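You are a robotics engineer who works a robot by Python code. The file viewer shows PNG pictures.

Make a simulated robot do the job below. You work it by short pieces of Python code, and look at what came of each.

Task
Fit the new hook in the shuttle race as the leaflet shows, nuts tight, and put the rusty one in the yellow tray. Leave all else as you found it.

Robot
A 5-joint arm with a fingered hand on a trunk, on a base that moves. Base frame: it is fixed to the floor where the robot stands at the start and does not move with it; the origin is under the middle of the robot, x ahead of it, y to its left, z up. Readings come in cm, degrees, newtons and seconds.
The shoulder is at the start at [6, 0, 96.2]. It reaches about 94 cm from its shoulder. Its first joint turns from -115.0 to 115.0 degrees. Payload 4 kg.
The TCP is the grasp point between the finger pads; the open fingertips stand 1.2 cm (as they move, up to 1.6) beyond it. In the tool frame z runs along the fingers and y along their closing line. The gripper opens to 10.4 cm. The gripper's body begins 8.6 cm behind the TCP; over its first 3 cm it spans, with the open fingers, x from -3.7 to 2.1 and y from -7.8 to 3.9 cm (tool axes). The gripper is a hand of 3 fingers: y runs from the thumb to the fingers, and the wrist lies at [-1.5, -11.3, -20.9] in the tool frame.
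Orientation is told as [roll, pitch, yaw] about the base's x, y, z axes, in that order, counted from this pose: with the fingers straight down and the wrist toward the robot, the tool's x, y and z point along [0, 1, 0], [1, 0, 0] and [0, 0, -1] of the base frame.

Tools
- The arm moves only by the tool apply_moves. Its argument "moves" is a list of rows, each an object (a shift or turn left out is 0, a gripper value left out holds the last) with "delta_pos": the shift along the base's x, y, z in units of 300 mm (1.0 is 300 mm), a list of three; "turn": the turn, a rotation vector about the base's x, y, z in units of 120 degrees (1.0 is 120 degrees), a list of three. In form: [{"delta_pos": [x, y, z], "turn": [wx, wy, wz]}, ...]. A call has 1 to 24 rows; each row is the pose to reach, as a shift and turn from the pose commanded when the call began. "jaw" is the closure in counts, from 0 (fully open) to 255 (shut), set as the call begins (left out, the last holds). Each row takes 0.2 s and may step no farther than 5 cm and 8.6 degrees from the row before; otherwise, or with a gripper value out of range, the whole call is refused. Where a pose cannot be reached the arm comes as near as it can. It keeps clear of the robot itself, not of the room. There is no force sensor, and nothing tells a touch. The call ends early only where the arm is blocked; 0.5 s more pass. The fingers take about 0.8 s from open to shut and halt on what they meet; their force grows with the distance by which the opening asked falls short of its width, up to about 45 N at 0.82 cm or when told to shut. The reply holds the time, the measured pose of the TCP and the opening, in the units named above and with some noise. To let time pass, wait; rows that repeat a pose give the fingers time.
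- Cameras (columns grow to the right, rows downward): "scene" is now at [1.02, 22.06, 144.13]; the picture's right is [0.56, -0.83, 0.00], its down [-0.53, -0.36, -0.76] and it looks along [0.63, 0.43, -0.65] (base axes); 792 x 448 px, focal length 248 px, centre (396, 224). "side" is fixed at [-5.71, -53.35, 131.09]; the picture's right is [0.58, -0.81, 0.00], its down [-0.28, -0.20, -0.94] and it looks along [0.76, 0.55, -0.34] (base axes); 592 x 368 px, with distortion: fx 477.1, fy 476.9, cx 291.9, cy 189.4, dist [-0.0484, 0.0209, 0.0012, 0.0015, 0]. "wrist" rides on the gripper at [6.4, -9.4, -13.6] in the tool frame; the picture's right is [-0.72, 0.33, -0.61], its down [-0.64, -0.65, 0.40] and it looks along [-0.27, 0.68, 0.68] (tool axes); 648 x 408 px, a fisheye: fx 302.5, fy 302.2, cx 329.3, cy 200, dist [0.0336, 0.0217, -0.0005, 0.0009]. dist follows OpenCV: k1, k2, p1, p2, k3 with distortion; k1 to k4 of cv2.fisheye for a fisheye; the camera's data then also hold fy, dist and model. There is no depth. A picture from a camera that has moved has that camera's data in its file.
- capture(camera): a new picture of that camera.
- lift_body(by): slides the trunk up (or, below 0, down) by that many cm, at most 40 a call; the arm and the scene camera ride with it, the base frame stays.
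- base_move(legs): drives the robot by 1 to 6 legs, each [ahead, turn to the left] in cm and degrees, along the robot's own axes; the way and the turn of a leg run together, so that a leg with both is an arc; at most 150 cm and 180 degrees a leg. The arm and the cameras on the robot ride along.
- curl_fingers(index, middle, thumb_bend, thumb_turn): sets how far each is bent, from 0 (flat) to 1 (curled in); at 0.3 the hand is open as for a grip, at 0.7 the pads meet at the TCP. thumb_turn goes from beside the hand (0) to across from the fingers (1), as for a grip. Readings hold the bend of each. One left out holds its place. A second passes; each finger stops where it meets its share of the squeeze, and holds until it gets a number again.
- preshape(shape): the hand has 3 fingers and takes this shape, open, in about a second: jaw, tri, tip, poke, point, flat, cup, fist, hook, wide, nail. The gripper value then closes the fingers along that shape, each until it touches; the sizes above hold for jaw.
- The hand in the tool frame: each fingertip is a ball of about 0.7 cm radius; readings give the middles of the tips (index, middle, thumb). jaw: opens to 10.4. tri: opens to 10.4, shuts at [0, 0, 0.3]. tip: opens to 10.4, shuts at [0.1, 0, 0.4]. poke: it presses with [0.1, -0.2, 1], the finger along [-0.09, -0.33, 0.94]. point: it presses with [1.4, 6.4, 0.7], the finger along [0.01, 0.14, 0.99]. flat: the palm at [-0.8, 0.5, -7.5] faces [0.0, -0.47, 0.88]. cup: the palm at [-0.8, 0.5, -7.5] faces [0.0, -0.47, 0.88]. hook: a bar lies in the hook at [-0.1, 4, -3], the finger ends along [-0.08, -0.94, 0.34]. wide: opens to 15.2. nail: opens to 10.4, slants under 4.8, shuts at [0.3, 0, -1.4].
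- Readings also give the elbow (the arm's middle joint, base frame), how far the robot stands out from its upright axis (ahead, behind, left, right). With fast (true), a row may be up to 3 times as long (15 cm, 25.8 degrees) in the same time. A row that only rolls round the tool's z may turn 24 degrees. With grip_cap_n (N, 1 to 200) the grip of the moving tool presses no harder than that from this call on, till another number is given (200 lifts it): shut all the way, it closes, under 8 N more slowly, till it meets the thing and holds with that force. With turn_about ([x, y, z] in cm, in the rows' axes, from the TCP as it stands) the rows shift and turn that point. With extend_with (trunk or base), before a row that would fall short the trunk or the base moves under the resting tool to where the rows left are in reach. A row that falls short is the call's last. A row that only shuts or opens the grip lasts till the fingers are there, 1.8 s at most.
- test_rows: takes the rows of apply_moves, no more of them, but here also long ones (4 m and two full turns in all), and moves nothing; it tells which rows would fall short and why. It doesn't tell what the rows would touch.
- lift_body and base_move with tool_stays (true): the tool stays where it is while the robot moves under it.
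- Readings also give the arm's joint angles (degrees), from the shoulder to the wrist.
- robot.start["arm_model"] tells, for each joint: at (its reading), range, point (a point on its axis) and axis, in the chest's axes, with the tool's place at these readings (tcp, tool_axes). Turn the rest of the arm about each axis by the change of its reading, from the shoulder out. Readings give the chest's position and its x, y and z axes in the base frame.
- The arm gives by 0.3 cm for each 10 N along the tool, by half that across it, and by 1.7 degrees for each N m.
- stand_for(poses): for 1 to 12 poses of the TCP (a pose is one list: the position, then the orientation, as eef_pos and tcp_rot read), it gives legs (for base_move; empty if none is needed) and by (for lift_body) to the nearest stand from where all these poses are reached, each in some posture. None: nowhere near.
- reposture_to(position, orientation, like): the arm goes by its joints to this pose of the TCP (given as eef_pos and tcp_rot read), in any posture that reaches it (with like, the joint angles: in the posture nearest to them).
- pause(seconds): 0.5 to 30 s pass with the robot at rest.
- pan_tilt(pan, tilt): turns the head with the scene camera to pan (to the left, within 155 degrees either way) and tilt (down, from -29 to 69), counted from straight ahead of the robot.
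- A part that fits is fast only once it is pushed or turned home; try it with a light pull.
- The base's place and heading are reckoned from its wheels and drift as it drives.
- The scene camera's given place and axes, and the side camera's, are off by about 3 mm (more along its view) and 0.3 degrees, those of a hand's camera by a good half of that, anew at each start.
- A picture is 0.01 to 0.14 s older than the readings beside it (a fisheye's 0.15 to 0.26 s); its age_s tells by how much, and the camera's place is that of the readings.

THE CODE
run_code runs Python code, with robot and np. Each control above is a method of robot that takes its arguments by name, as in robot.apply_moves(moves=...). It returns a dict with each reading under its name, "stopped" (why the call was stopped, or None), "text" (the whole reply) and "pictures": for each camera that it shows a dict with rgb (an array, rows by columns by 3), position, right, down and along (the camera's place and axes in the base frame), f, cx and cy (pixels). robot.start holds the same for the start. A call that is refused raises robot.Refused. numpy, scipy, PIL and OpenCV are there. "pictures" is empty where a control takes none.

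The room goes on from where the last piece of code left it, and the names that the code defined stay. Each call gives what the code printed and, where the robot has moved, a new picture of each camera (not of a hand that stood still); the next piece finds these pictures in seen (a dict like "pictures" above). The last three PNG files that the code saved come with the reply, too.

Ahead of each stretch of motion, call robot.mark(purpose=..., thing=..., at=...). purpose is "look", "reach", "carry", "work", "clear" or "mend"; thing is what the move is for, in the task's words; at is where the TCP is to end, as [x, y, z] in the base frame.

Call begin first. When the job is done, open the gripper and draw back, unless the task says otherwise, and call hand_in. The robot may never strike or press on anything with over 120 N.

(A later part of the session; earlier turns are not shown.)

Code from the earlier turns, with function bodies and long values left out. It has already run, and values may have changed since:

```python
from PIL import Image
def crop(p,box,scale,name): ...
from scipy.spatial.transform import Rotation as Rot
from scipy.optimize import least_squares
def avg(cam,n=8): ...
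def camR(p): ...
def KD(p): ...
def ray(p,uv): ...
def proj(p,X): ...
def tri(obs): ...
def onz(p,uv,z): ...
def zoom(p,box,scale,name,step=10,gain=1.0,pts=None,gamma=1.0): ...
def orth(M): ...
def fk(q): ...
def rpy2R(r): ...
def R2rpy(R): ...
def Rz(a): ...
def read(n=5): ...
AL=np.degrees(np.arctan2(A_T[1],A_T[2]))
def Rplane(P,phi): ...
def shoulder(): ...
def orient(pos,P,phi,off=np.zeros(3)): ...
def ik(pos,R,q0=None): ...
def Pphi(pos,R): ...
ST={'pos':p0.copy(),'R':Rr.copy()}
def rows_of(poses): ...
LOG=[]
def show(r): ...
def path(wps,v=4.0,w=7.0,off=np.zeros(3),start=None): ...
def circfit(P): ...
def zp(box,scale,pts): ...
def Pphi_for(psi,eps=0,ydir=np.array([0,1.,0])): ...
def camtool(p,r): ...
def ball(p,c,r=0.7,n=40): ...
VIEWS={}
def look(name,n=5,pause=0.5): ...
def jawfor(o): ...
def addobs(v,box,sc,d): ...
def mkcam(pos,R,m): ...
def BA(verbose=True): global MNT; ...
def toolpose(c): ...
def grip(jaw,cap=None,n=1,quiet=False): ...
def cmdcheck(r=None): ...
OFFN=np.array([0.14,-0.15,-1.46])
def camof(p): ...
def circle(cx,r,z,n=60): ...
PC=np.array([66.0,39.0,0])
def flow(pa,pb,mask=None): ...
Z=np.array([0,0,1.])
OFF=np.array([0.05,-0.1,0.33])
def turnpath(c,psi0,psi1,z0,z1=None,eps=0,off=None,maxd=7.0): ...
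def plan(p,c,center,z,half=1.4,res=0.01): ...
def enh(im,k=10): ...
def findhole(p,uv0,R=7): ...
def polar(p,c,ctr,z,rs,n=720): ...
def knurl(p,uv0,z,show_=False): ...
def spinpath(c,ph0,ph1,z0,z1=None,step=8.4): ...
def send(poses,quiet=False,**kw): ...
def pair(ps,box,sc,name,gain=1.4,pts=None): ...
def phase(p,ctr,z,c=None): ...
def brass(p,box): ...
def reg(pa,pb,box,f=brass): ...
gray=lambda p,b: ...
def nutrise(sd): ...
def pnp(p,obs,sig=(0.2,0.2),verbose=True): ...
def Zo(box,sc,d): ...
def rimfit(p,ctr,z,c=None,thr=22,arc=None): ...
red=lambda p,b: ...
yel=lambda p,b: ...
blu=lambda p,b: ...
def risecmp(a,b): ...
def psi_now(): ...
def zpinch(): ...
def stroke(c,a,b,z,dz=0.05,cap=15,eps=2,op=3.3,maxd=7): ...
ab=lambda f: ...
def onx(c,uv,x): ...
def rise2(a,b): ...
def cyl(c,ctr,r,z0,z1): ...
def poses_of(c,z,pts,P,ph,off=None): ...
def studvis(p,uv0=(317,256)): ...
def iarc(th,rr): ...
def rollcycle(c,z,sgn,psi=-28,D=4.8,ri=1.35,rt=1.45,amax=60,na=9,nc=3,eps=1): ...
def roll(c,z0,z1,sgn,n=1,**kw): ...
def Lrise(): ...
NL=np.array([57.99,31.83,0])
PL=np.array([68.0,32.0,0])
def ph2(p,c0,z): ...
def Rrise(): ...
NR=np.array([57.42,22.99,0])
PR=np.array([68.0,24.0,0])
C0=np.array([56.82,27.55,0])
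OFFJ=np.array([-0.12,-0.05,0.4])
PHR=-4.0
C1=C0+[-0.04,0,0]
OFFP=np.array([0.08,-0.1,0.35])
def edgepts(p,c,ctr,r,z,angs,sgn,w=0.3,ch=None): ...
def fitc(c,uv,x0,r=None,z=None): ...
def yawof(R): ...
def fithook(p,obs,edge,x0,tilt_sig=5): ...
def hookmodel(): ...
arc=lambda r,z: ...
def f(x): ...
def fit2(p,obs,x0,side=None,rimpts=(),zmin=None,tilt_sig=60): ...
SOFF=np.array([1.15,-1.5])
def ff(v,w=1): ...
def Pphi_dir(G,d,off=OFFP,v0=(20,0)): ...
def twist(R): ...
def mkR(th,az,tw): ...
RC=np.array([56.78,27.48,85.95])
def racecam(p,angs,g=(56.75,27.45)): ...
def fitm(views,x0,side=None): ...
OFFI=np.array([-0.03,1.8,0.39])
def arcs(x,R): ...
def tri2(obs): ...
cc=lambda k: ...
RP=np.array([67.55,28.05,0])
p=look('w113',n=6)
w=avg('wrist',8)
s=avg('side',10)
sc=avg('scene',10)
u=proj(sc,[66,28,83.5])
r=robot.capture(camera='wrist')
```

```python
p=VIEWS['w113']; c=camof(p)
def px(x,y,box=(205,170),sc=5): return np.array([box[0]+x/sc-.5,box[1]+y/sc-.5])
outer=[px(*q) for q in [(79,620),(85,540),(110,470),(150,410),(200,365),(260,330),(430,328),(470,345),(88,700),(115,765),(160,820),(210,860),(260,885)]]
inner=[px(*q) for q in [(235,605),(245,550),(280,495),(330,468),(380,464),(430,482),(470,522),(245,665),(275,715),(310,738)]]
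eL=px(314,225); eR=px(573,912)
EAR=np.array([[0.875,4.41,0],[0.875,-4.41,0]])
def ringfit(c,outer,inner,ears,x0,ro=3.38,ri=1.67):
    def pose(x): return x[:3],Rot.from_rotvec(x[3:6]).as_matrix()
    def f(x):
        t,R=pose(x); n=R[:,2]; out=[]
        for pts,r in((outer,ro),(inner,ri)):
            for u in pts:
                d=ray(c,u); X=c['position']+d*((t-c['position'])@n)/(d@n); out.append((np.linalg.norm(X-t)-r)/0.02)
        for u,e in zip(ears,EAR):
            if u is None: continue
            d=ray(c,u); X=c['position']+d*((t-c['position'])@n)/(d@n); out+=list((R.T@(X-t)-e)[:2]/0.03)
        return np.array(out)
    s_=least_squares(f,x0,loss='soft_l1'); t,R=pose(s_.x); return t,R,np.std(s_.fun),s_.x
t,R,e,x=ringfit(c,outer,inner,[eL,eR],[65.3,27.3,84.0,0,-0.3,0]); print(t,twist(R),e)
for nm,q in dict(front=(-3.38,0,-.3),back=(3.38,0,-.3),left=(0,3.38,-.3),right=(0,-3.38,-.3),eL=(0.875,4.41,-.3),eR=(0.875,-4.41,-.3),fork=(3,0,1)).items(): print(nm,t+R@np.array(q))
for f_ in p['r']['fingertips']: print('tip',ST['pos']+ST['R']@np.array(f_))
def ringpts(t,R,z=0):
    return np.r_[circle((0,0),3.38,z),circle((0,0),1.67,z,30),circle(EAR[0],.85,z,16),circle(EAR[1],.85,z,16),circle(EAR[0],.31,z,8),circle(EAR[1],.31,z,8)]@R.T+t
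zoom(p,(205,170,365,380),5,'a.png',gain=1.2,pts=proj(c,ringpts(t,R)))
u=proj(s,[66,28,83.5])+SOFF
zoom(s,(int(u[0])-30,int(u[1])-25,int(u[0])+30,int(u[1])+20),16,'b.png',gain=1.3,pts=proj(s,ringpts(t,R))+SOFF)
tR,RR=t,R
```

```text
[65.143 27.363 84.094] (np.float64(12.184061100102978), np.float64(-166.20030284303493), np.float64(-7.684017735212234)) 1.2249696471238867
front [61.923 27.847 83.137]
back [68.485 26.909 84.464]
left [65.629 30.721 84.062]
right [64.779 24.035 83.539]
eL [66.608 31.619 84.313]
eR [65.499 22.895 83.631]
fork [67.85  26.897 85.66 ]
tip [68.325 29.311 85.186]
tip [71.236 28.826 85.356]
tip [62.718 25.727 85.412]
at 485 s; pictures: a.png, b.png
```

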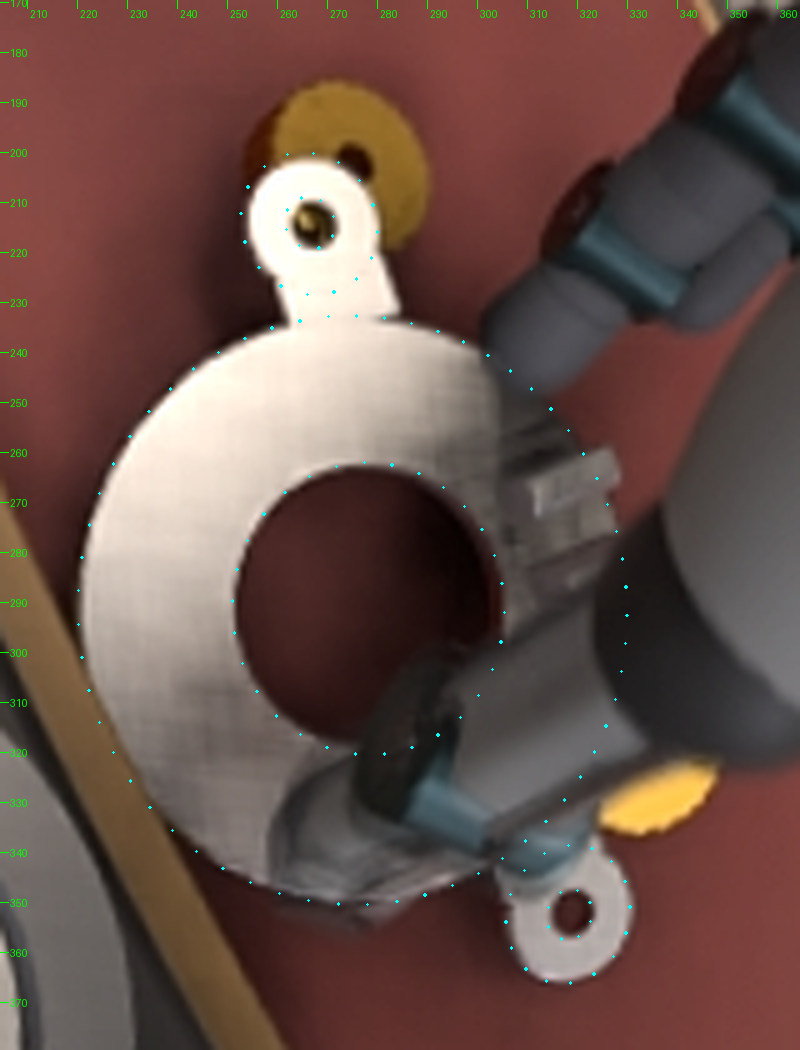

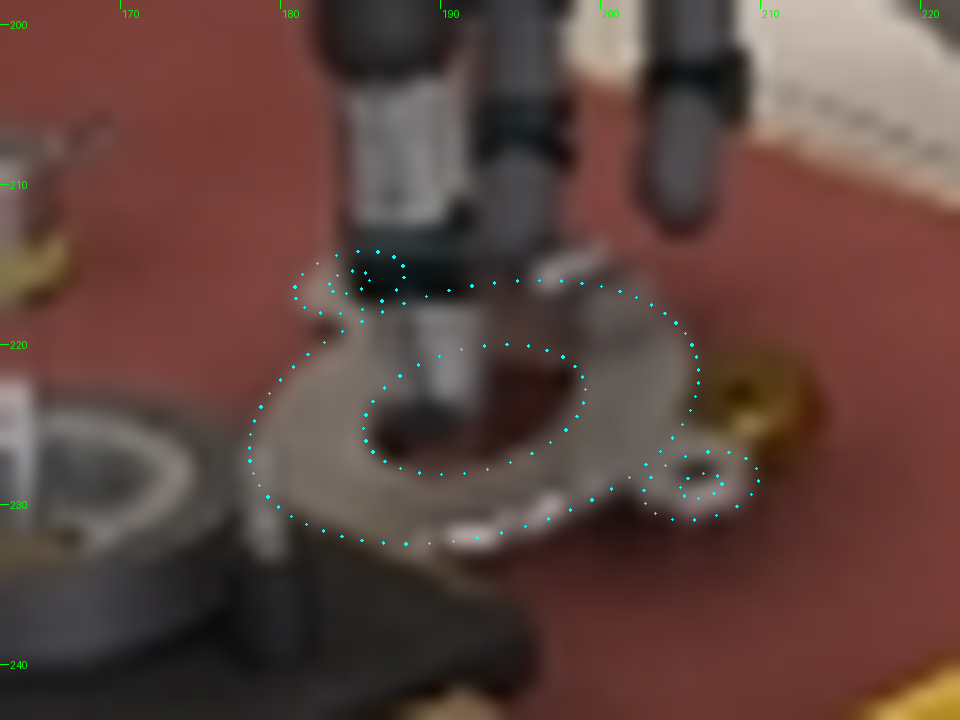

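```python
for l in LOG[-7:]:
    print(l['time'],l['shape'],l['eef_pos'],l['tcp_rot'],'op',l['opening'],l['bend'],l['fingertips'])
print('----')
for l in LOG:
    if l['shape']=='jaw': print(l['time'],l['eef_pos'],'op',l['opening'],l['bend'],l['fingertips'])
for k in ['w73','w74','w75','w76','w77','w112']:
    if k in VIEWS:
        l=VIEWS[k]['r']; print(k,l['time'],l['eef_pos'],VIEWS[k]['cmd'][0],'op',l['opening'],l['bend'],l['fingertips'])
pair([VIEWS['w112'],VIEWS['w75']],(215,150,385,380),4,'a.png',gain=1.2)
```

```text
463.1 tip [56.91, 27.57, 86.85] [-7.5, -6.5, 36.2] op 0.04 [0.68, 1.0, 0.7, 1.0] [[0.05, 0.82, 0.41], [-0.76, -0.13, -5.87], [0.03, -0.61, 0.28]]
464.5 tip [56.81, 27.69, 86.81] [-7.5, -6.6, 36.2] op 0.08 [0.68, 1.0, 0.7, 1.0] [[0.05, 0.82, 0.41], [-0.76, -0.13, -5.87], [-0.07, -0.64, 0.19]]
465.7 tip [56.9, 27.58, 86.53] [-7.5, -6.5, 36.2] op 0.72 [0.65, 1.0, 0.67, 1.0] [[0.07, 1.16, 0.57], [-0.76, -0.13, -5.87], [-0.09, -0.78, 0.22]]
468.0 tip [64.16, 27.77, 90.4] [-2.4, 0.0, 27.7] op 0.76 [0.64, 0.93, 0.66, 1.0] [[0.07, 1.16, 0.57], [-0.92, -0.31, -4.7], [-0.06, -1.22, 0.25]]
470.9 jaw [67.64, 28.37, 84.56] [-2.6, 0.1, 27.0] op 8.04 [0.41, 0.41, 0.38, 0.99] [[0.67, 4.46, 0.47], [-1.11, 4.56, 0.46], [0.03, -4.51, 0.39]]
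472.7 jaw [67.65, 28.37, 84.55] [-2.6, 0.1, 27.0] op 7.17 [0.46, 0.48, 0.39, 0.99] [[0.61, 3.75, 0.38], [-1.09, 3.59, 0.38], [0.03, -4.51, 0.39]]
473.9 jaw [67.65, 28.26, 85.62] [-2.6, 0.1, 27.0] op 6.67 [0.59, 0.48, 0.35, 0.99] [[0.6, 2.22, 0.45], [-1.09, 3.59, 0.38], [-0.17, -5.2, 0.29]]
----
3.0 [55.9, 12.98, 91.37] op 10.35 [0.3, 0.3, 0.3, 0.97] [[0.55, 5.83, 0.36], [-1.12, 5.88, 0.34], [-0.02, -5.91, 0.22]]
55.7 [61.29, 35.04, 93.04] op 9.66 [0.3, 0.3, 0.34, 0.97] [[0.6, 5.92, 0.3], [-1.07, 5.93, 0.39], [0.0, -5.97, 0.11]]
59.3 [61.13, 35.11, 92.06] op 9.55 [0.3, 0.31, 0.34, 0.97] [[0.6, 5.92, 0.3], [-1.12, 5.75, 0.43], [0.0, -5.97, 0.11]]
62.5 [59.93, 36.15, 92.0] op 9.59 [0.3, 0.31, 0.34, 0.97] [[0.6, 5.92, 0.3], [-1.12, 5.75, 0.43], [0.0, -5.97, 0.11]]
71.0 [55.23, 28.5, 92.07] op 9.63 [0.3, 0.3, 0.34, 0.97] [[0.6, 5.92, 0.3], [-1.08, 6.03, 0.39], [0.0, -5.97, 0.11]]
74.6 [62.61, 32.59, 92.14] op 9.63 [0.3, 0.3, 0.34, 0.97] [[0.6, 5.92, 0.3], [-1.15, 5.89, 0.43], [0.0, -5.97, 0.11]]
75.5 [62.59, 32.57, 93.49] op 9.64 [0.3, 0.28, 0.35, 0.97] [[0.6, 5.92, 0.3], [-1.08, 6.12, 0.4], [0.0, -5.97, 0.11]]
87.2 [54.92, 30.32, 91.79] op 9.64 [0.3, 0.3, 0.35, 0.97] [[0.6, 5.92, 0.3], [-1.05, 5.94, 0.35], [0.0, -5.97, 0.11]]
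367.3 [57.02, 27.79, 88.22] op 8.17 [0.39, 0.39, 0.39, 0.98] [[0.57, 4.7, 0.5], [-1.1, 4.75, 0.42], [0.02, -4.68, 0.34]]
368.7 [57.0, 27.75, 86.46] op 8.01 [0.4, 0.39, 0.39, 0.98] [[0.58, 4.71, 0.38], [-1.1, 4.75, 0.42], [-0.01, -4.83, 0.31]]
370.0 [57.01, 27.75, 86.45] op 6.19 [0.47, 0.48, 0.45, 0.99] [[0.6, 3.72, 0.37], [-1.03, 3.58, 0.41], [-0.05, -4.13, 0.24]]
371.4 [56.99, 27.71, 87.18] op 6.13 [0.48, 0.48, 0.45, 0.99] [[0.69, 3.62, 0.43], [-1.03, 3.58, 0.41], [-0.05, -4.13, 0.24]]
374.9 [67.71, 28.23, 85.22] op 6.05 [0.48, 0.48, 0.46, 0.99] [[0.69, 3.62, 0.43], [-1.1, 3.49, 0.44], [-0.05, -4.13, 0.24]]
376.3 [67.58, 28.36, 84.72] op 6.05 [0.48, 0.48, 0.46, 0.99] [[0.69, 3.62, 0.43], [-1.1, 3.49, 0.44], [-0.05, -4.13, 0.24]]
377.9 [67.68, 28.23, 84.56] op 7.48 [0.41, 0.41, 0.42, 0.99] [[0.54, 4.41, 0.46], [-1.15, 4.39, 0.44], [0.03, -4.59, 0.3]]
379.9 [64.06, 26.97, 90.52] op 7.43 [0.41, 0.41, 0.42, 0.99] [[0.54, 4.41, 0.46], [-1.15, 4.39, 0.44], [-0.03, -4.53, 0.3]]
470.9 [67.64, 28.37, 84.56] op 8.04 [0.41, 0.41, 0.38, 0.99] [[0.67, 4.46, 0.47], [-1.11, 4.56, 0.46], [0.03, -4.51, 0.39]]
472.7 [67.65, 28.37, 84.55] op 7.17 [0.46, 0.48, 0.39, 0.99] [[0.61, 3.75, 0.38], [-1.09, 3.59, 0.38], [0.03, -4.51, 0.39]]
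473.9 [67.65, 28.26, 85.62] op 6.67 [0.59, 0.48, 0.35, 0.99] [[0.6, 2.22, 0.45], [-1.09, 3.59, 0.38], [-0.17, -5.2, 0.29]]
w73 370.5 [57.03, 27.75, 86.47] [56.754 27.693 86.365] op 6.15 [0.48, 0.48, 0.45, 0.99] [[0.69, 3.62, 0.43], [-1.03, 3.58, 0.41], [-0.05, -4.13, 0.24]]
w74 371.9 [56.99, 27.72, 87.19] [56.754 27.693 87.245] op 6.13 [0.48, 0.48, 0.45, 0.99] [[0.69, 3.62, 0.43], [-1.03, 3.58, 0.41], [-0.05, -4.13, 0.24]]
w75 375.4 [67.69, 28.22, 85.26] [67.563 28.195 85.295] op 6.05 [0.48, 0.48, 0.46, 0.99] [[0.69, 3.62, 0.43], [-1.1, 3.49, 0.44], [-0.05, -4.13, 0.24]]
w76 376.8 [67.58, 28.36, 84.72] [67.513 28.195 84.665] op 6.05 [0.48, 0.48, 0.46, 0.99] [[0.69, 3.62, 0.43], [-1.1, 3.49, 0.44], [-0.05, -4.13, 0.24]]
w77 378.4 [67.68, 28.24, 84.57] [67.513 28.195 84.665] op 7.43 [0.41, 0.41, 0.42, 0.99] [[0.54, 4.41, 0.46], [-1.15, 4.39, 0.44], [-0.03, -4.53, 0.3]]
w112 471.4 [67.65, 28.37, 84.55] [67.533 28.195 84.665] op 8.05 [0.41, 0.41, 0.38, 0.99] [[0.67, 4.46, 0.47], [-1.11, 4.56, 0.46], [0.03, -4.51, 0.39]]
at 485 s; pictures: _t.png, a.png
```

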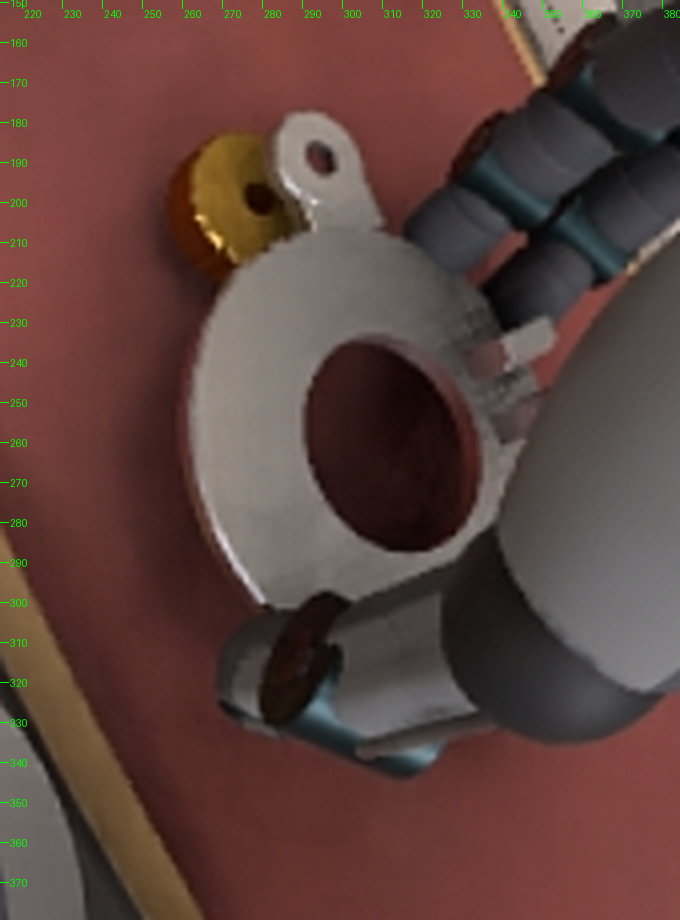

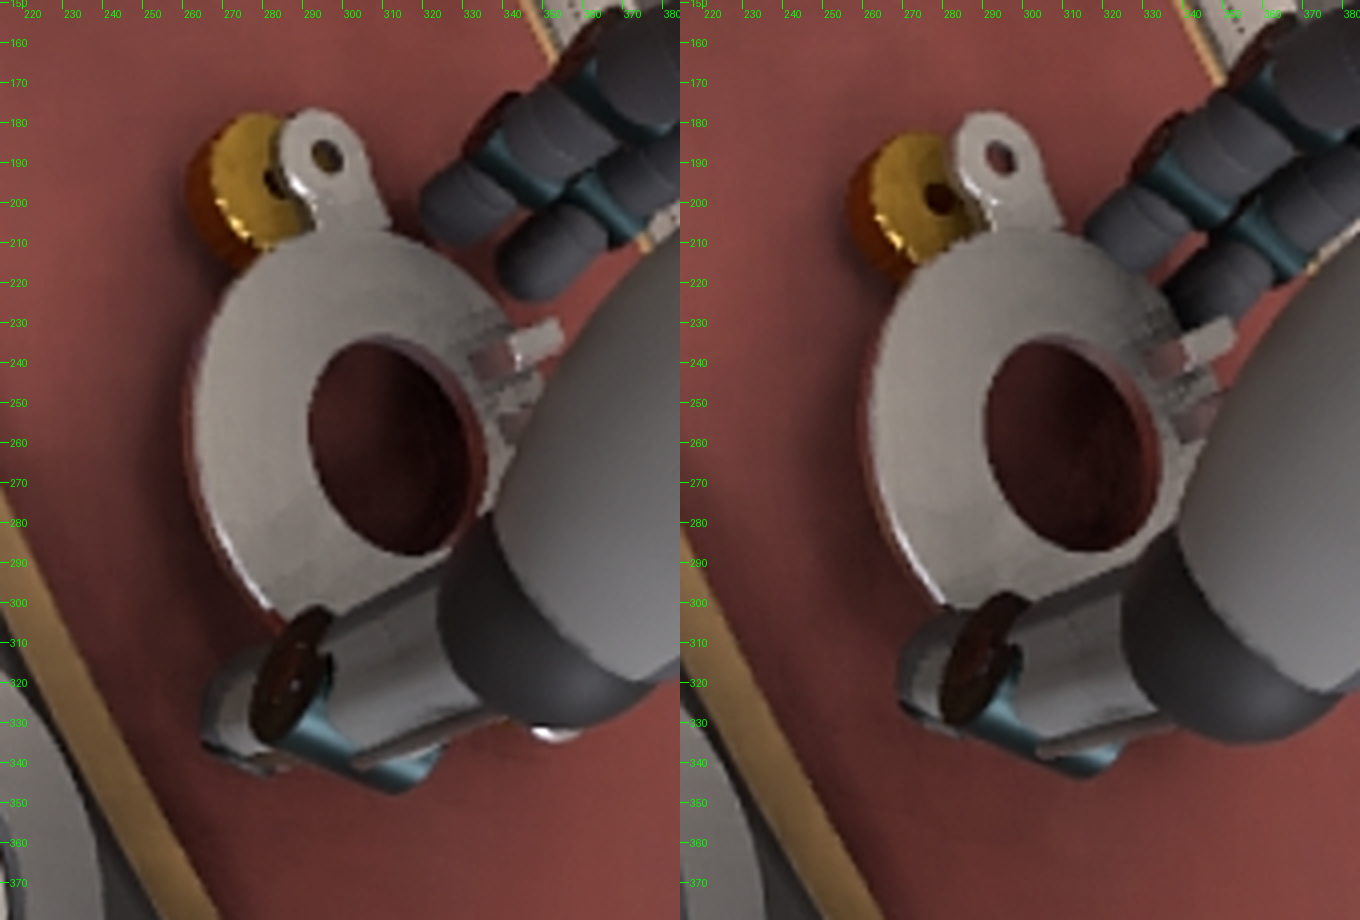

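```python
th=np.radians(27)
n=RR[:,2]
dd=np.array([np.cos(th),np.sin(th),0]); dd[2]=-(dd@n)/n[2]; dd/=np.linalg.norm(dd)
G=tR+dd*2.525-n*0.15
print('band centre',G,'dir',dd)
P_,ph_,e=Pphi_dir(G,dd,OFFJ,(48,-4)); print(P_,ph_,e)
R_=orient(G,P_,ph_,OFFJ)[0]; print(R_, 'angle z vs normal',np.degrees(np.arccos(-R_[:,2]@n)), 'x.n',R_[:,0]@n)
G1=G+n*1.25
robot.mark(purpose='mend',thing='cover ring',at=G1.round(1).tolist())
cur=ST['pos']+ST['R']@OFFJ
r=send(path([(cur+Z*0.5,None,None,0.6),(G1,P_,ph_,0.5)],off=OFFJ,w=4),jaw=jawfor(2.9),grip_cap_n=10)
p=look('w114',6,1.0)
print(p['r']['fingertips'],p['r']['bend'])
zoom(p,(205,150,385,380),4.5,'a.png',gain=1.2,pts=proj(camof(p),ringpts(tR,RR)))
s=avg('side',8); u=proj(s,[66,28,83.5])+SOFF
zoom(s,(int(u[0])-30,int(u[1])-25,int(u[0])+30,int(u[1])+20),16,'b.png',gain=1.3)
```

```text
band centre [67.375 28.493 84.467] dir [0.872 0.444 0.206]
48.943863804692754 -3.6990454823894416 2.270683350055931e-11
[[-0.444  0.872  0.206]
 [ 0.895  0.444  0.049]
 [-0.049  0.206 -0.977]] angle z vs normal 0.08703473678944647 x.n -0.0015190421363272632
{'stopped': None, 'time': 486.0, 'eef_pos': [67.29, 28.68, 85.95], 'tcp_rot': [-2.7, -12.0, 26.9], 'opening': 3.34, 'bend': [0.59, 0.57, 0.57, 1.0], 'fingertips': [[0.62, 2.16, 0.41], [-1.05, 2.34, 0.39], [0.01, -2.8, 0.47]], 'joint angles': [-24.0, 33.0, 0.0, 94.0, 0.0, 4.0, -3.4], 'chest position': [0.04, 0.08, 96.18]}
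 err pos [ 0.263  0.14  -0.134] rot [ 0.189 -0.048 -0.109]
{'stopped': None, 'time': 487.0, 'eef_pos': [67.32, 28.64, 85.94], 'tcp_rot': [-2.7, -12.0, 26.9], 'opening': 2.95, 'bend': [0.59, 0.59, 0.59, 1.0], 'fingertips': [[0.54, 2.09, 0.39], [-1.14, 2.14, 0.43], [0.03, -2.26, 0.28]], 'joint angles': [-24.0, 33.1, 0.0, 93.9, 0.0, 4.1, -3.5], 'chest position': [0.02, 0.07, 96.18]}
 err pos [ 0.293  0.1   -0.144] rot [ 0.189 -0.048 -0.109]
 cam in cmd tool [  6.434  -9.043 -13.433]
[[0.54, 2.09, 0.39], [-1.14, 2.14, 0.43], [0.03, -2.26, 0.28]] [0.59, 0.59, 0.59, 1.0]
at 487 s; pictures: scene, wrist, side, a.png, b.png
```

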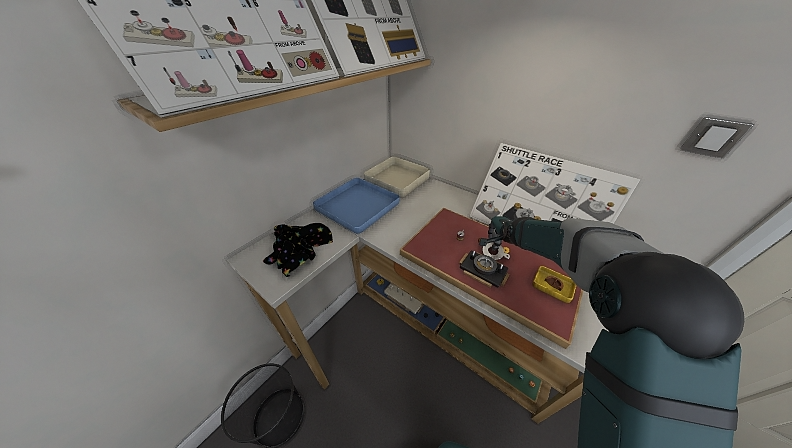

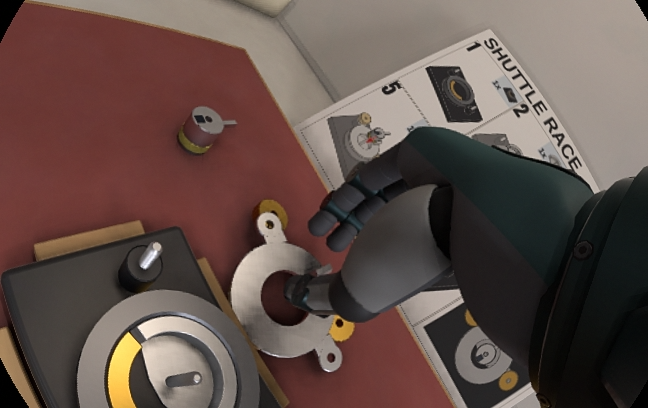

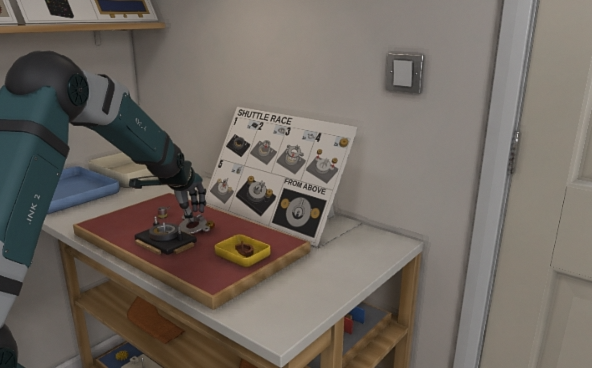

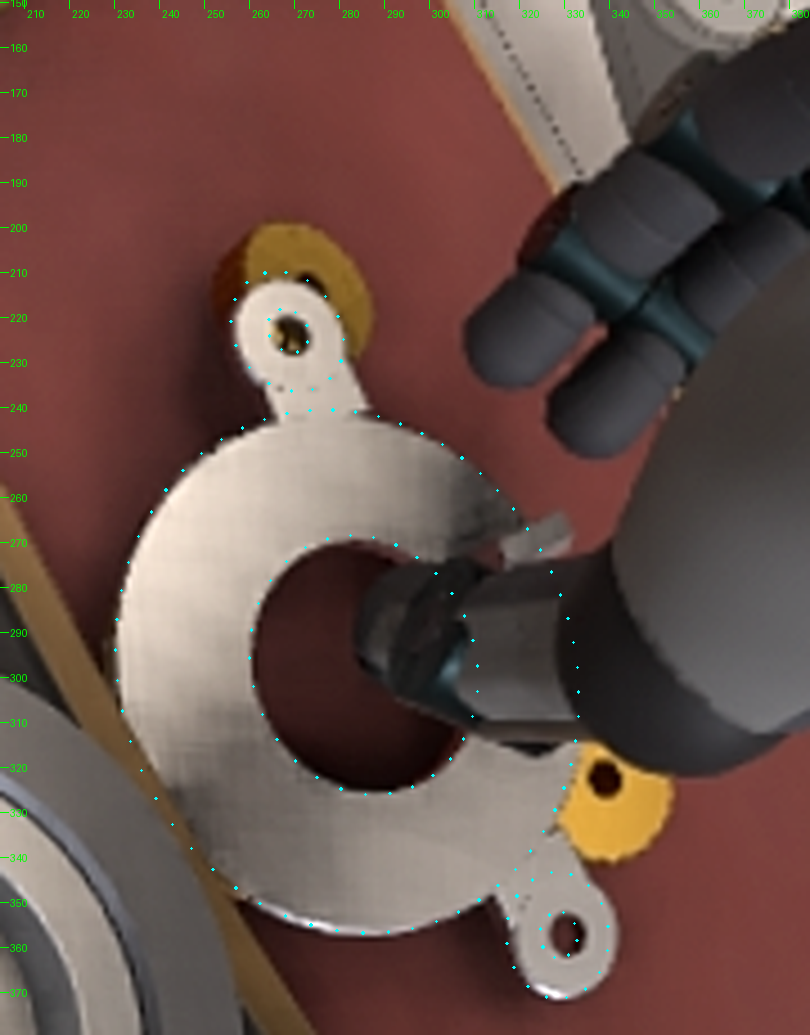

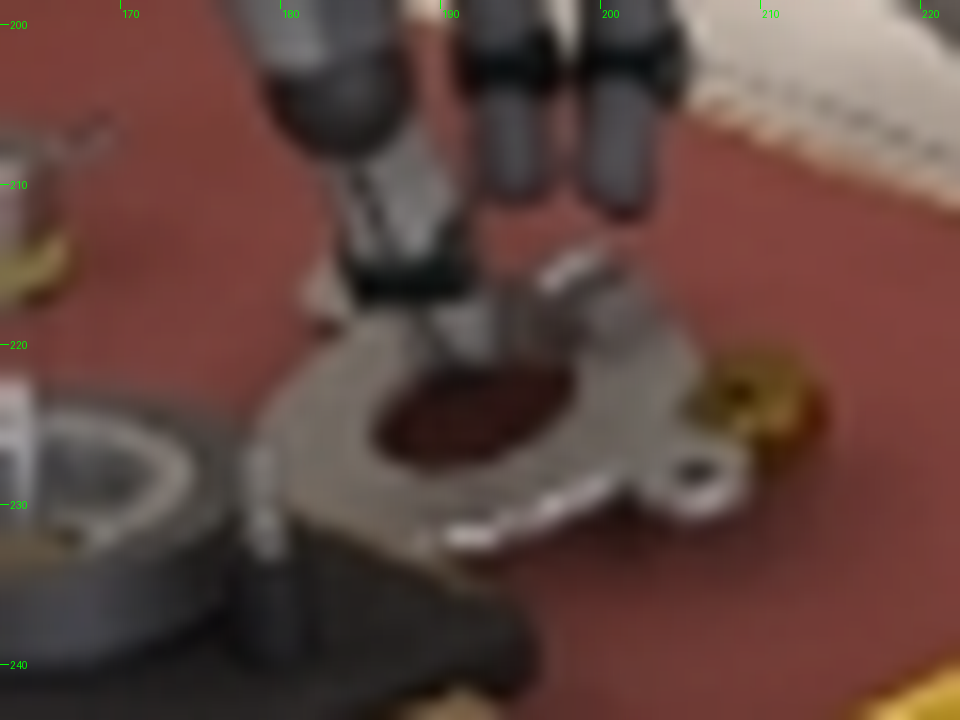

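```python
G2=G-n*0.1
robot.mark(purpose='mend',thing='cover ring',at=G2.round(1).tolist())
r=send(path([(G2,P_,ph_,0.4)],off=OFFJ))
r=grip(255,8,n=3)
p=look('w115',6,0.6)
print(p['r']['fingertips'],p['r']['bend'])
zoom(p,(205,150,385,380),4.5,'a.png',gain=1.2,pts=proj(camof(p),ringpts(tR,RR)))
s=avg('side',8); u=proj(s,[66,28,83.5])+SOFF
zoom(s,(int(u[0])-30,int(u[1])-25,int(u[0])+30,int(u[1])+20),16,'b.png',gain=1.3)
```

```text
{'stopped': None, 'time': 488.0, 'eef_pos': [67.39, 28.69, 84.69], 'tcp_rot': [-2.7, -11.9, 26.8], 'opening': 2.95, 'bend': [0.59, 0.59, 0.59, 1.0], 'fingertips': [[0.54, 2.09, 0.39], [-1.14, 2.14, 0.43], [0.03, -2.26, 0.28]], 'joint angles': [-24.0, 34.6, 0.0, 93.8, 0.0, 2.7, -3.5], 'chest position': [0.04, 0.08, 96.18]}
 err pos [ 0.086  0.082 -0.074] rot [ 0.143  0.041 -0.166]
{'stopped': None, 'time': 489.5, 'eef_pos': [67.41, 28.69, 84.73], 'tcp_rot': [-2.7, -12.0, 26.9], 'opening': 1.22, 'bend': [0.66, 0.65, 0.65, 1.0], 'fingertips': [[0.54, 1.31, 0.4], [-1.19, 1.31, 0.47], [-0.01, -1.37, 0.26]], 'joint angles': [-24.0, 34.6, 0.0, 93.8, 0.0, 2.7, -3.5], 'chest position': [0.03, 0.08, 96.18]}
 err pos [ 0.106  0.082 -0.034] rot [ 0.189 -0.048 -0.066]
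{'stopped': None, 'time': 490.1, 'eef_pos': [67.41, 28.7, 84.73], 'tcp_rot': [-2.7, -12.0, 26.9], 'opening': 1.19, 'bend': [0.66, 0.66, 0.65, 1.0], 'fingertips': [[0.54, 1.31, 0.4], [-1.13, 1.19, 0.38], [-0.01, -1.37, 0.26]], 'joint angles': [-24.0, 34.6, 0.0, 93.8, 0.0, 2.7, -3.5], 'chest position': [0.03, 0.07, 96.18]}
 err pos [ 0.106  0.092 -0.034] rot [ 0.189 -0.048 -0.066]
 cam in cmd tool [  6.438  -9.146 -13.557]
[[0.54, 1.31, 0.4], [-1.13, 1.19, 0.38], [-0.01, -1.37, 0.26]] [0.66, 0.66, 0.65, 1.0]
at 490 s; pictures: scene, wrist, side, a.png, b.png
```

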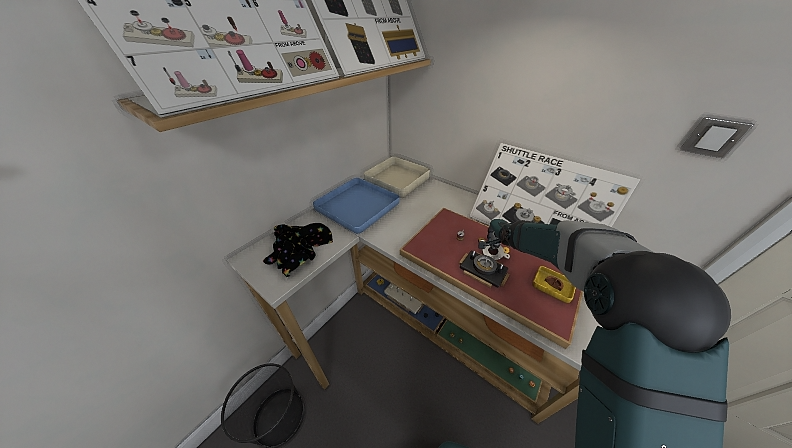

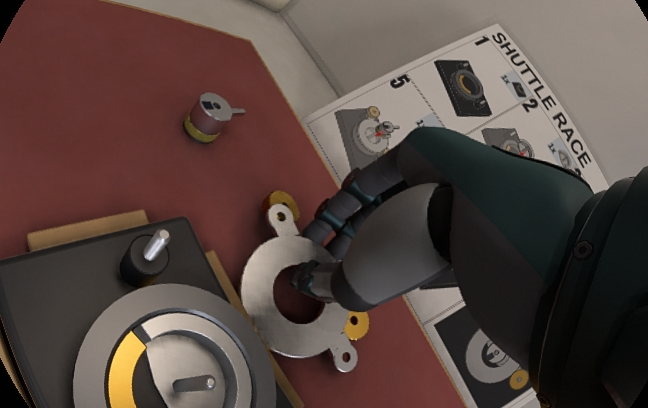

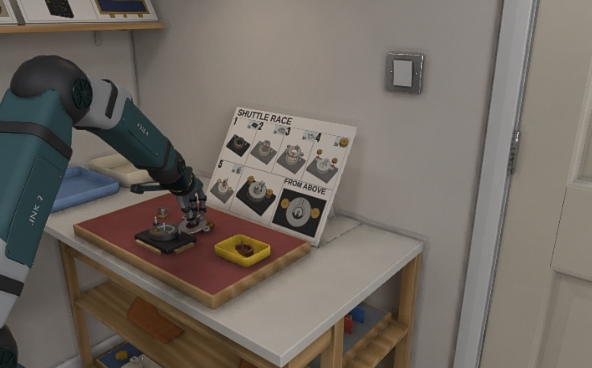

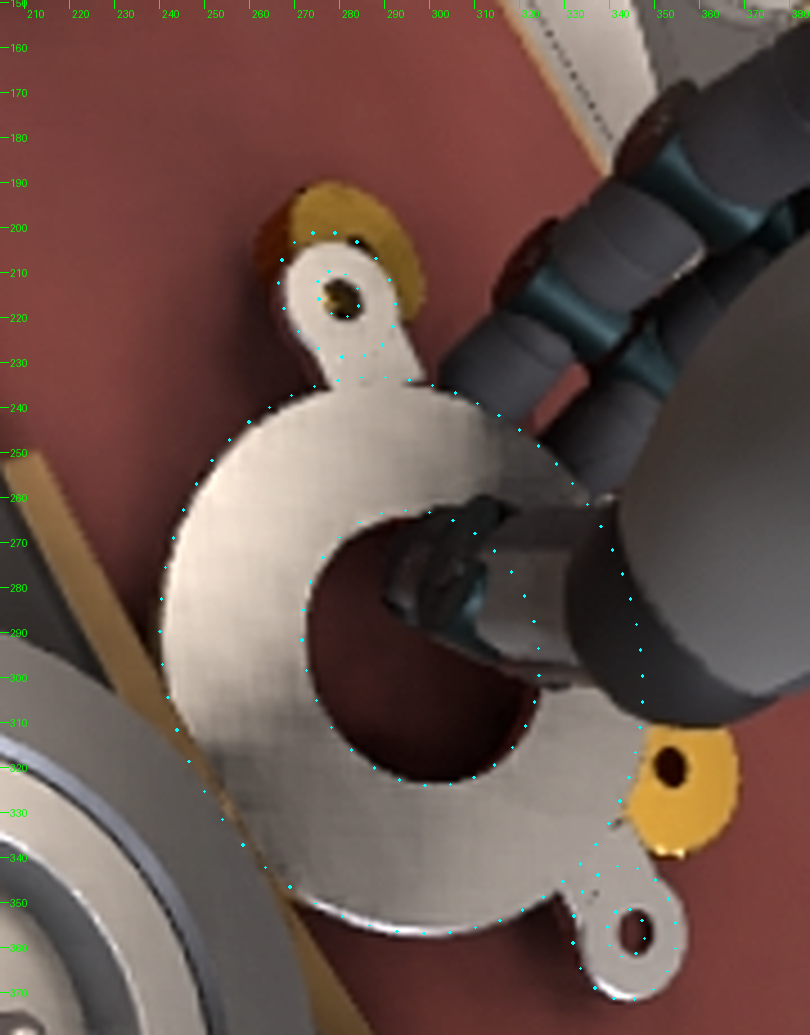

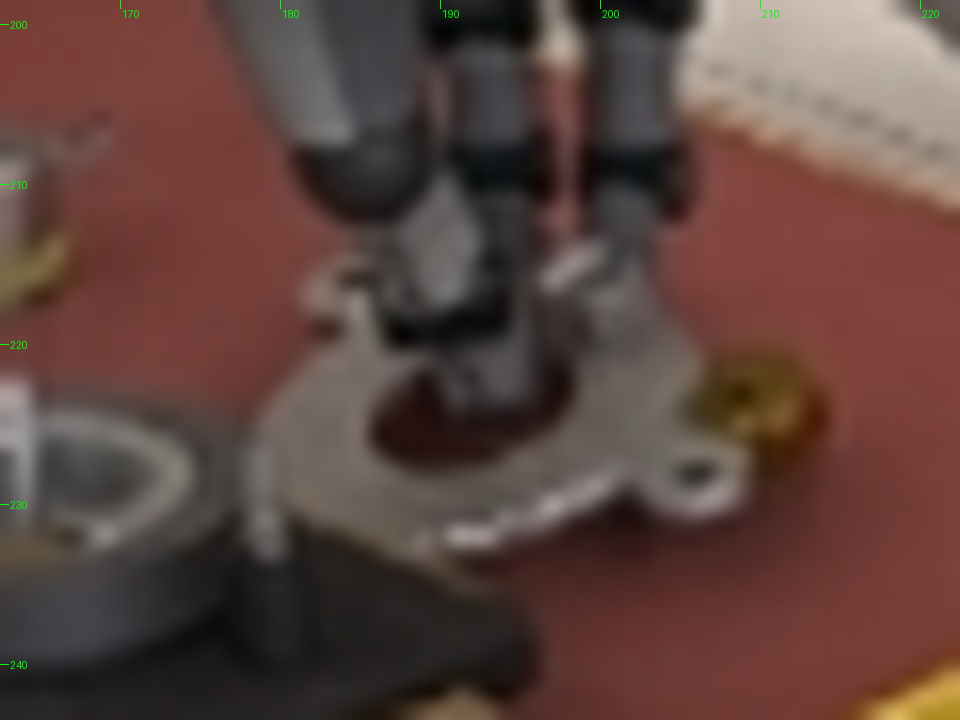

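```python
R_g=ST['R'].copy(); pos_g=ST['pos'].copy()
tT=R_g.T@(tR-pos_g); RT=R_g.T@RR   # ring in the tool
G3=G2+np.array([0.5,0.1,0.9])
robot.mark(purpose='mend',thing='cover ring',at=G3.round(1).tolist())
r=send(path([(G2+np.array([0.1,0,0.15]),P_-3,ph_,0.15),(G3,AL,ph_,0.2)],off=OFFJ,w=2),grip_cap_n=10)
p=look('w116',6,0.6)
print(p['r']['fingertips'],p['r']['bend'])
t1=ST['pos']+ST['R']@tT; R1=ST['R']@RT; print(t1,twist(R1))
zoom(p,(205,150,385,380),4.5,'a.png',gain=1.2,pts=proj(camof(p),ringpts(t1,R1)))
s=avg('side',8); u=proj(s,[66,28,83.5])+SOFF
zoom(s,(int(u[0])-30,int(u[1])-25,int(u[0])+30,int(u[1])+20),16,'b.png',gain=1.3,pts=proj(s,ringpts(t1,R1))+SOFF)
```

```text
{'stopped': None, 'time': 492.0, 'eef_pos': [67.96, 28.94, 85.65], 'tcp_rot': [-2.2, 0.2, 26.6], 'opening': 1.16, 'bend': [0.66, 0.66, 0.65, 1.0], 'fingertips': [[0.65, 1.19, 0.41], [-1.13, 1.19, 0.38], [-0.01, -1.37, 0.26]], 'joint angles': [-23.9, 38.8, 0.0, 79.7, 0.0, 24.5, -3.6], 'chest position': [0.03, 0.08, 96.18]}
 err pos [ 0.081  0.199 -0.014] rot [-0.042  0.139 -0.239]
{'stopped': None, 'time': 492.6, 'eef_pos': [67.93, 28.89, 85.54], 'tcp_rot': [-2.2, -0.1, 26.8], 'opening': 1.16, 'bend': [0.67, 0.66, 0.65, 1.0], 'fingertips': [[0.54, 1.22, 0.23], [-1.16, 1.15, 0.49], [-0.01, -1.37, 0.26]], 'joint angles': [-23.9, 38.8, 0.0, 79.8, 0.0, 24.3, -3.6], 'chest position': [0.03, 0.08, 96.18]}
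 err pos [ 0.051  0.149 -0.124] rot [ 0.093 -0.129 -0.038]
 cam in cmd tool [  6.465  -9.197 -13.598]
[[0.54, 1.22, 0.23], [-1.16, 1.15, 0.49], [-0.01, -1.37, 0.26]] [0.67, 0.66, 0.65, 1.0]
[65.639 27.466 85.521] (np.float64(2.1381938827103935), np.float64(115.30925971071271), np.float64(-7.55411370328542))
at 493 s; pictures: scene, wrist, side, a.png, b.png
```

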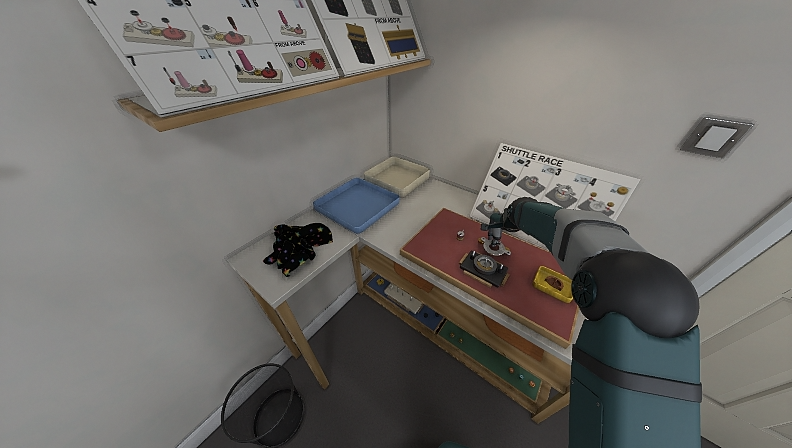

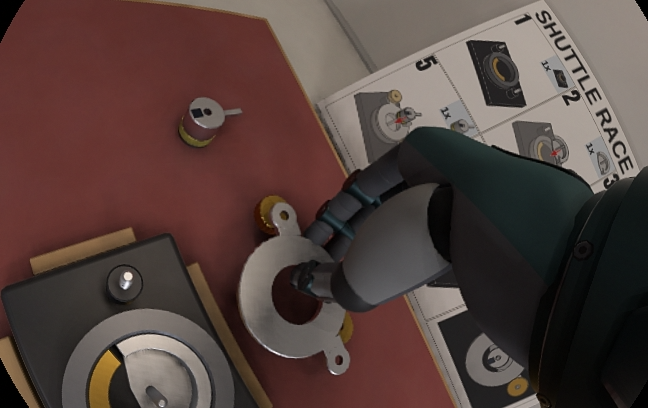

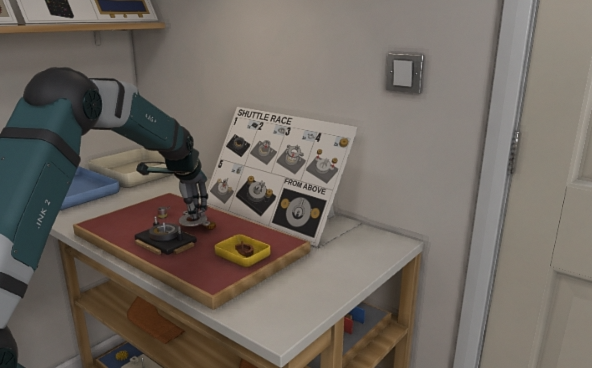

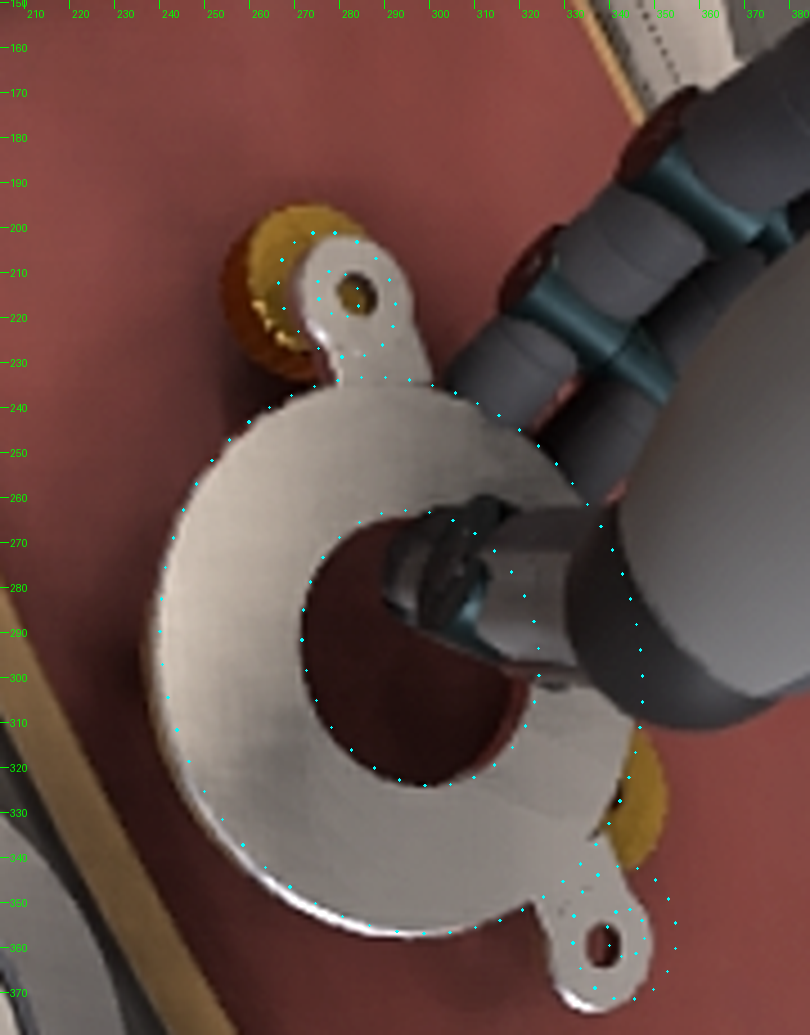

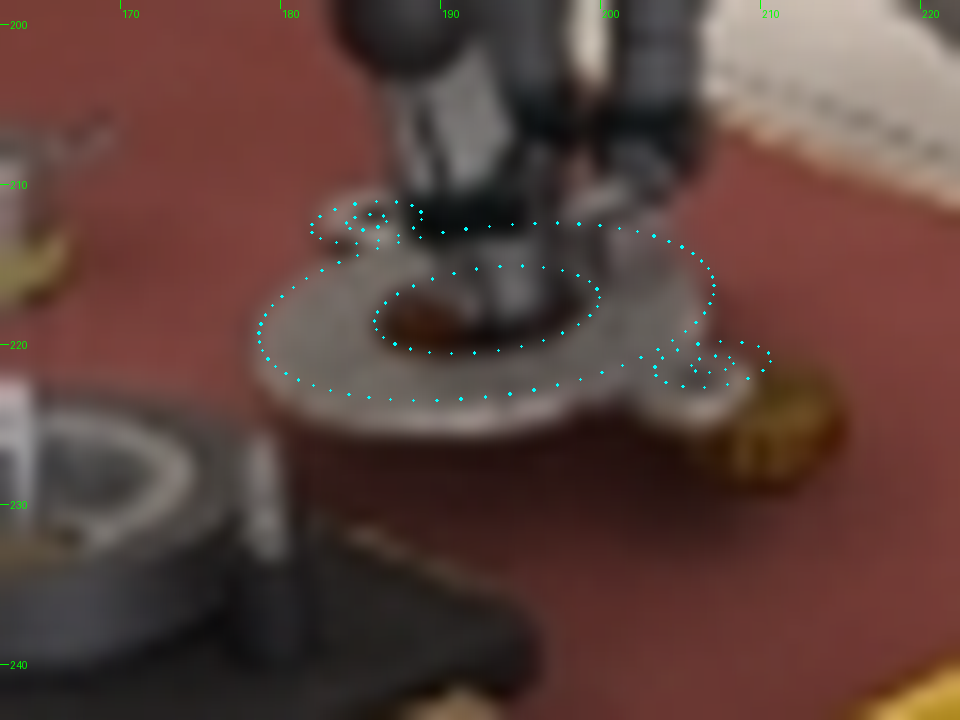

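```python
from scipy.ndimage import gaussian_filter, map_coordinates
def edge3(p,c,t,R,ctr,r,angs,sgn,w=0.2,ch=(0,0.4,0.6),z=0):
    "edge points along radial rays in the ring's own plane"
    g=gaussian_filter(p['rgb'].astype(float)@np.array(ch),0.5); out=[]; rr=np.linspace(r-w,r+w,61)
    for a in np.radians(angs):
        X=np.c_[ctr[0]+rr*np.cos(a),ctr[1]+rr*np.sin(a),np.full(len(rr),z)]@R.T+t; uv=proj(c,X)
        v=map_coordinates(g,[uv[:,1],uv[:,0]],order=3); d=-sgn*np.gradient(v); i=np.argmax(d[3:-3])+3
        out.append(np.r_[uv[i],d[i]])
    return np.array(out)
p=VIEWS['w116']; c=camof(p)
def px(x,y,box=(205,150),sc=4.5): return np.array([box[0]+x/sc-.5,box[1]+y/sc-.5])
outer=[px(*q) for q in [(156,640),(160,570),(185,500),(230,440),(290,398),(480,405),(530,445),(575,490),(170,740),(215,830),(290,900),(380,927),(470,922),(625,775)]]
inner=[px(*q) for q in [(302,630),(320,562),(370,522),(310,700),(350,762),(410,786),(470,775),(520,715)]]
t2,R2,e,x=ringfit(c,outer,inner,[px(356,293),px(603,945)],np.r_[t1,0,0,-0.15]); print(t2,twist(R2),e)
zoom(p,(205,150,385,380),4.5,'a.png',gain=1.2,pts=proj(c,ringpts(t2,R2)))
# nuts: top edge
eL_=edgepts(p,c,(67.87,32.15),1.17,84.18,np.arange(50,170,10),1,ch=[0,1,0],w=0.35); xl,e=fitc(c,eL_[:,:2],[67.9,32.1,84.18,1.17],r=1.17,z=84.18); print('L',xl,e)
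ptsR=[px(*q) for q in [(640,725),(660,760),(667,800),(660,840),(640,865)]]
xr,e=fitc(c,np.array(ptsR),[68,24,84.18,1.17],r=1.17,z=84.18); print('R',xr,e)
zoom(p,(240,180,370,380),5,'b.png',gain=1.2,pts=np.r_[proj(c,circle(xl,1.17,84.18,24)),proj(c,circle(xr,1.17,84.18,24)),proj(c,circle(xr,.3,84.18,8))])
for nm,q in dict(front=(-3.38,0,-.3),back=(3.38,0,-.3),eL=(0.875,4.41,-.3),eR=(0.875,-4.41,-.3)).items(): print(nm,t2+R2@np.array(q))
```

```text
[65.664 27.444 85.337] (np.float64(3.0928721064062406), np.float64(170.81170213229257), np.float64(-10.499810351355187)) 1.6122394325393812
L [67.904 32.042 84.18   1.17 ] 0.01576556844232032
R [67.978 23.893 84.18   1.17 ] 0.021489663245271847
front [62.361 28.057 84.855]
back [68.998 26.827 85.22 ]
eL [67.342 31.619 85.09 ]
eR [65.735 22.946 85.079]
at 493 s; pictures: a.png, b.png
```

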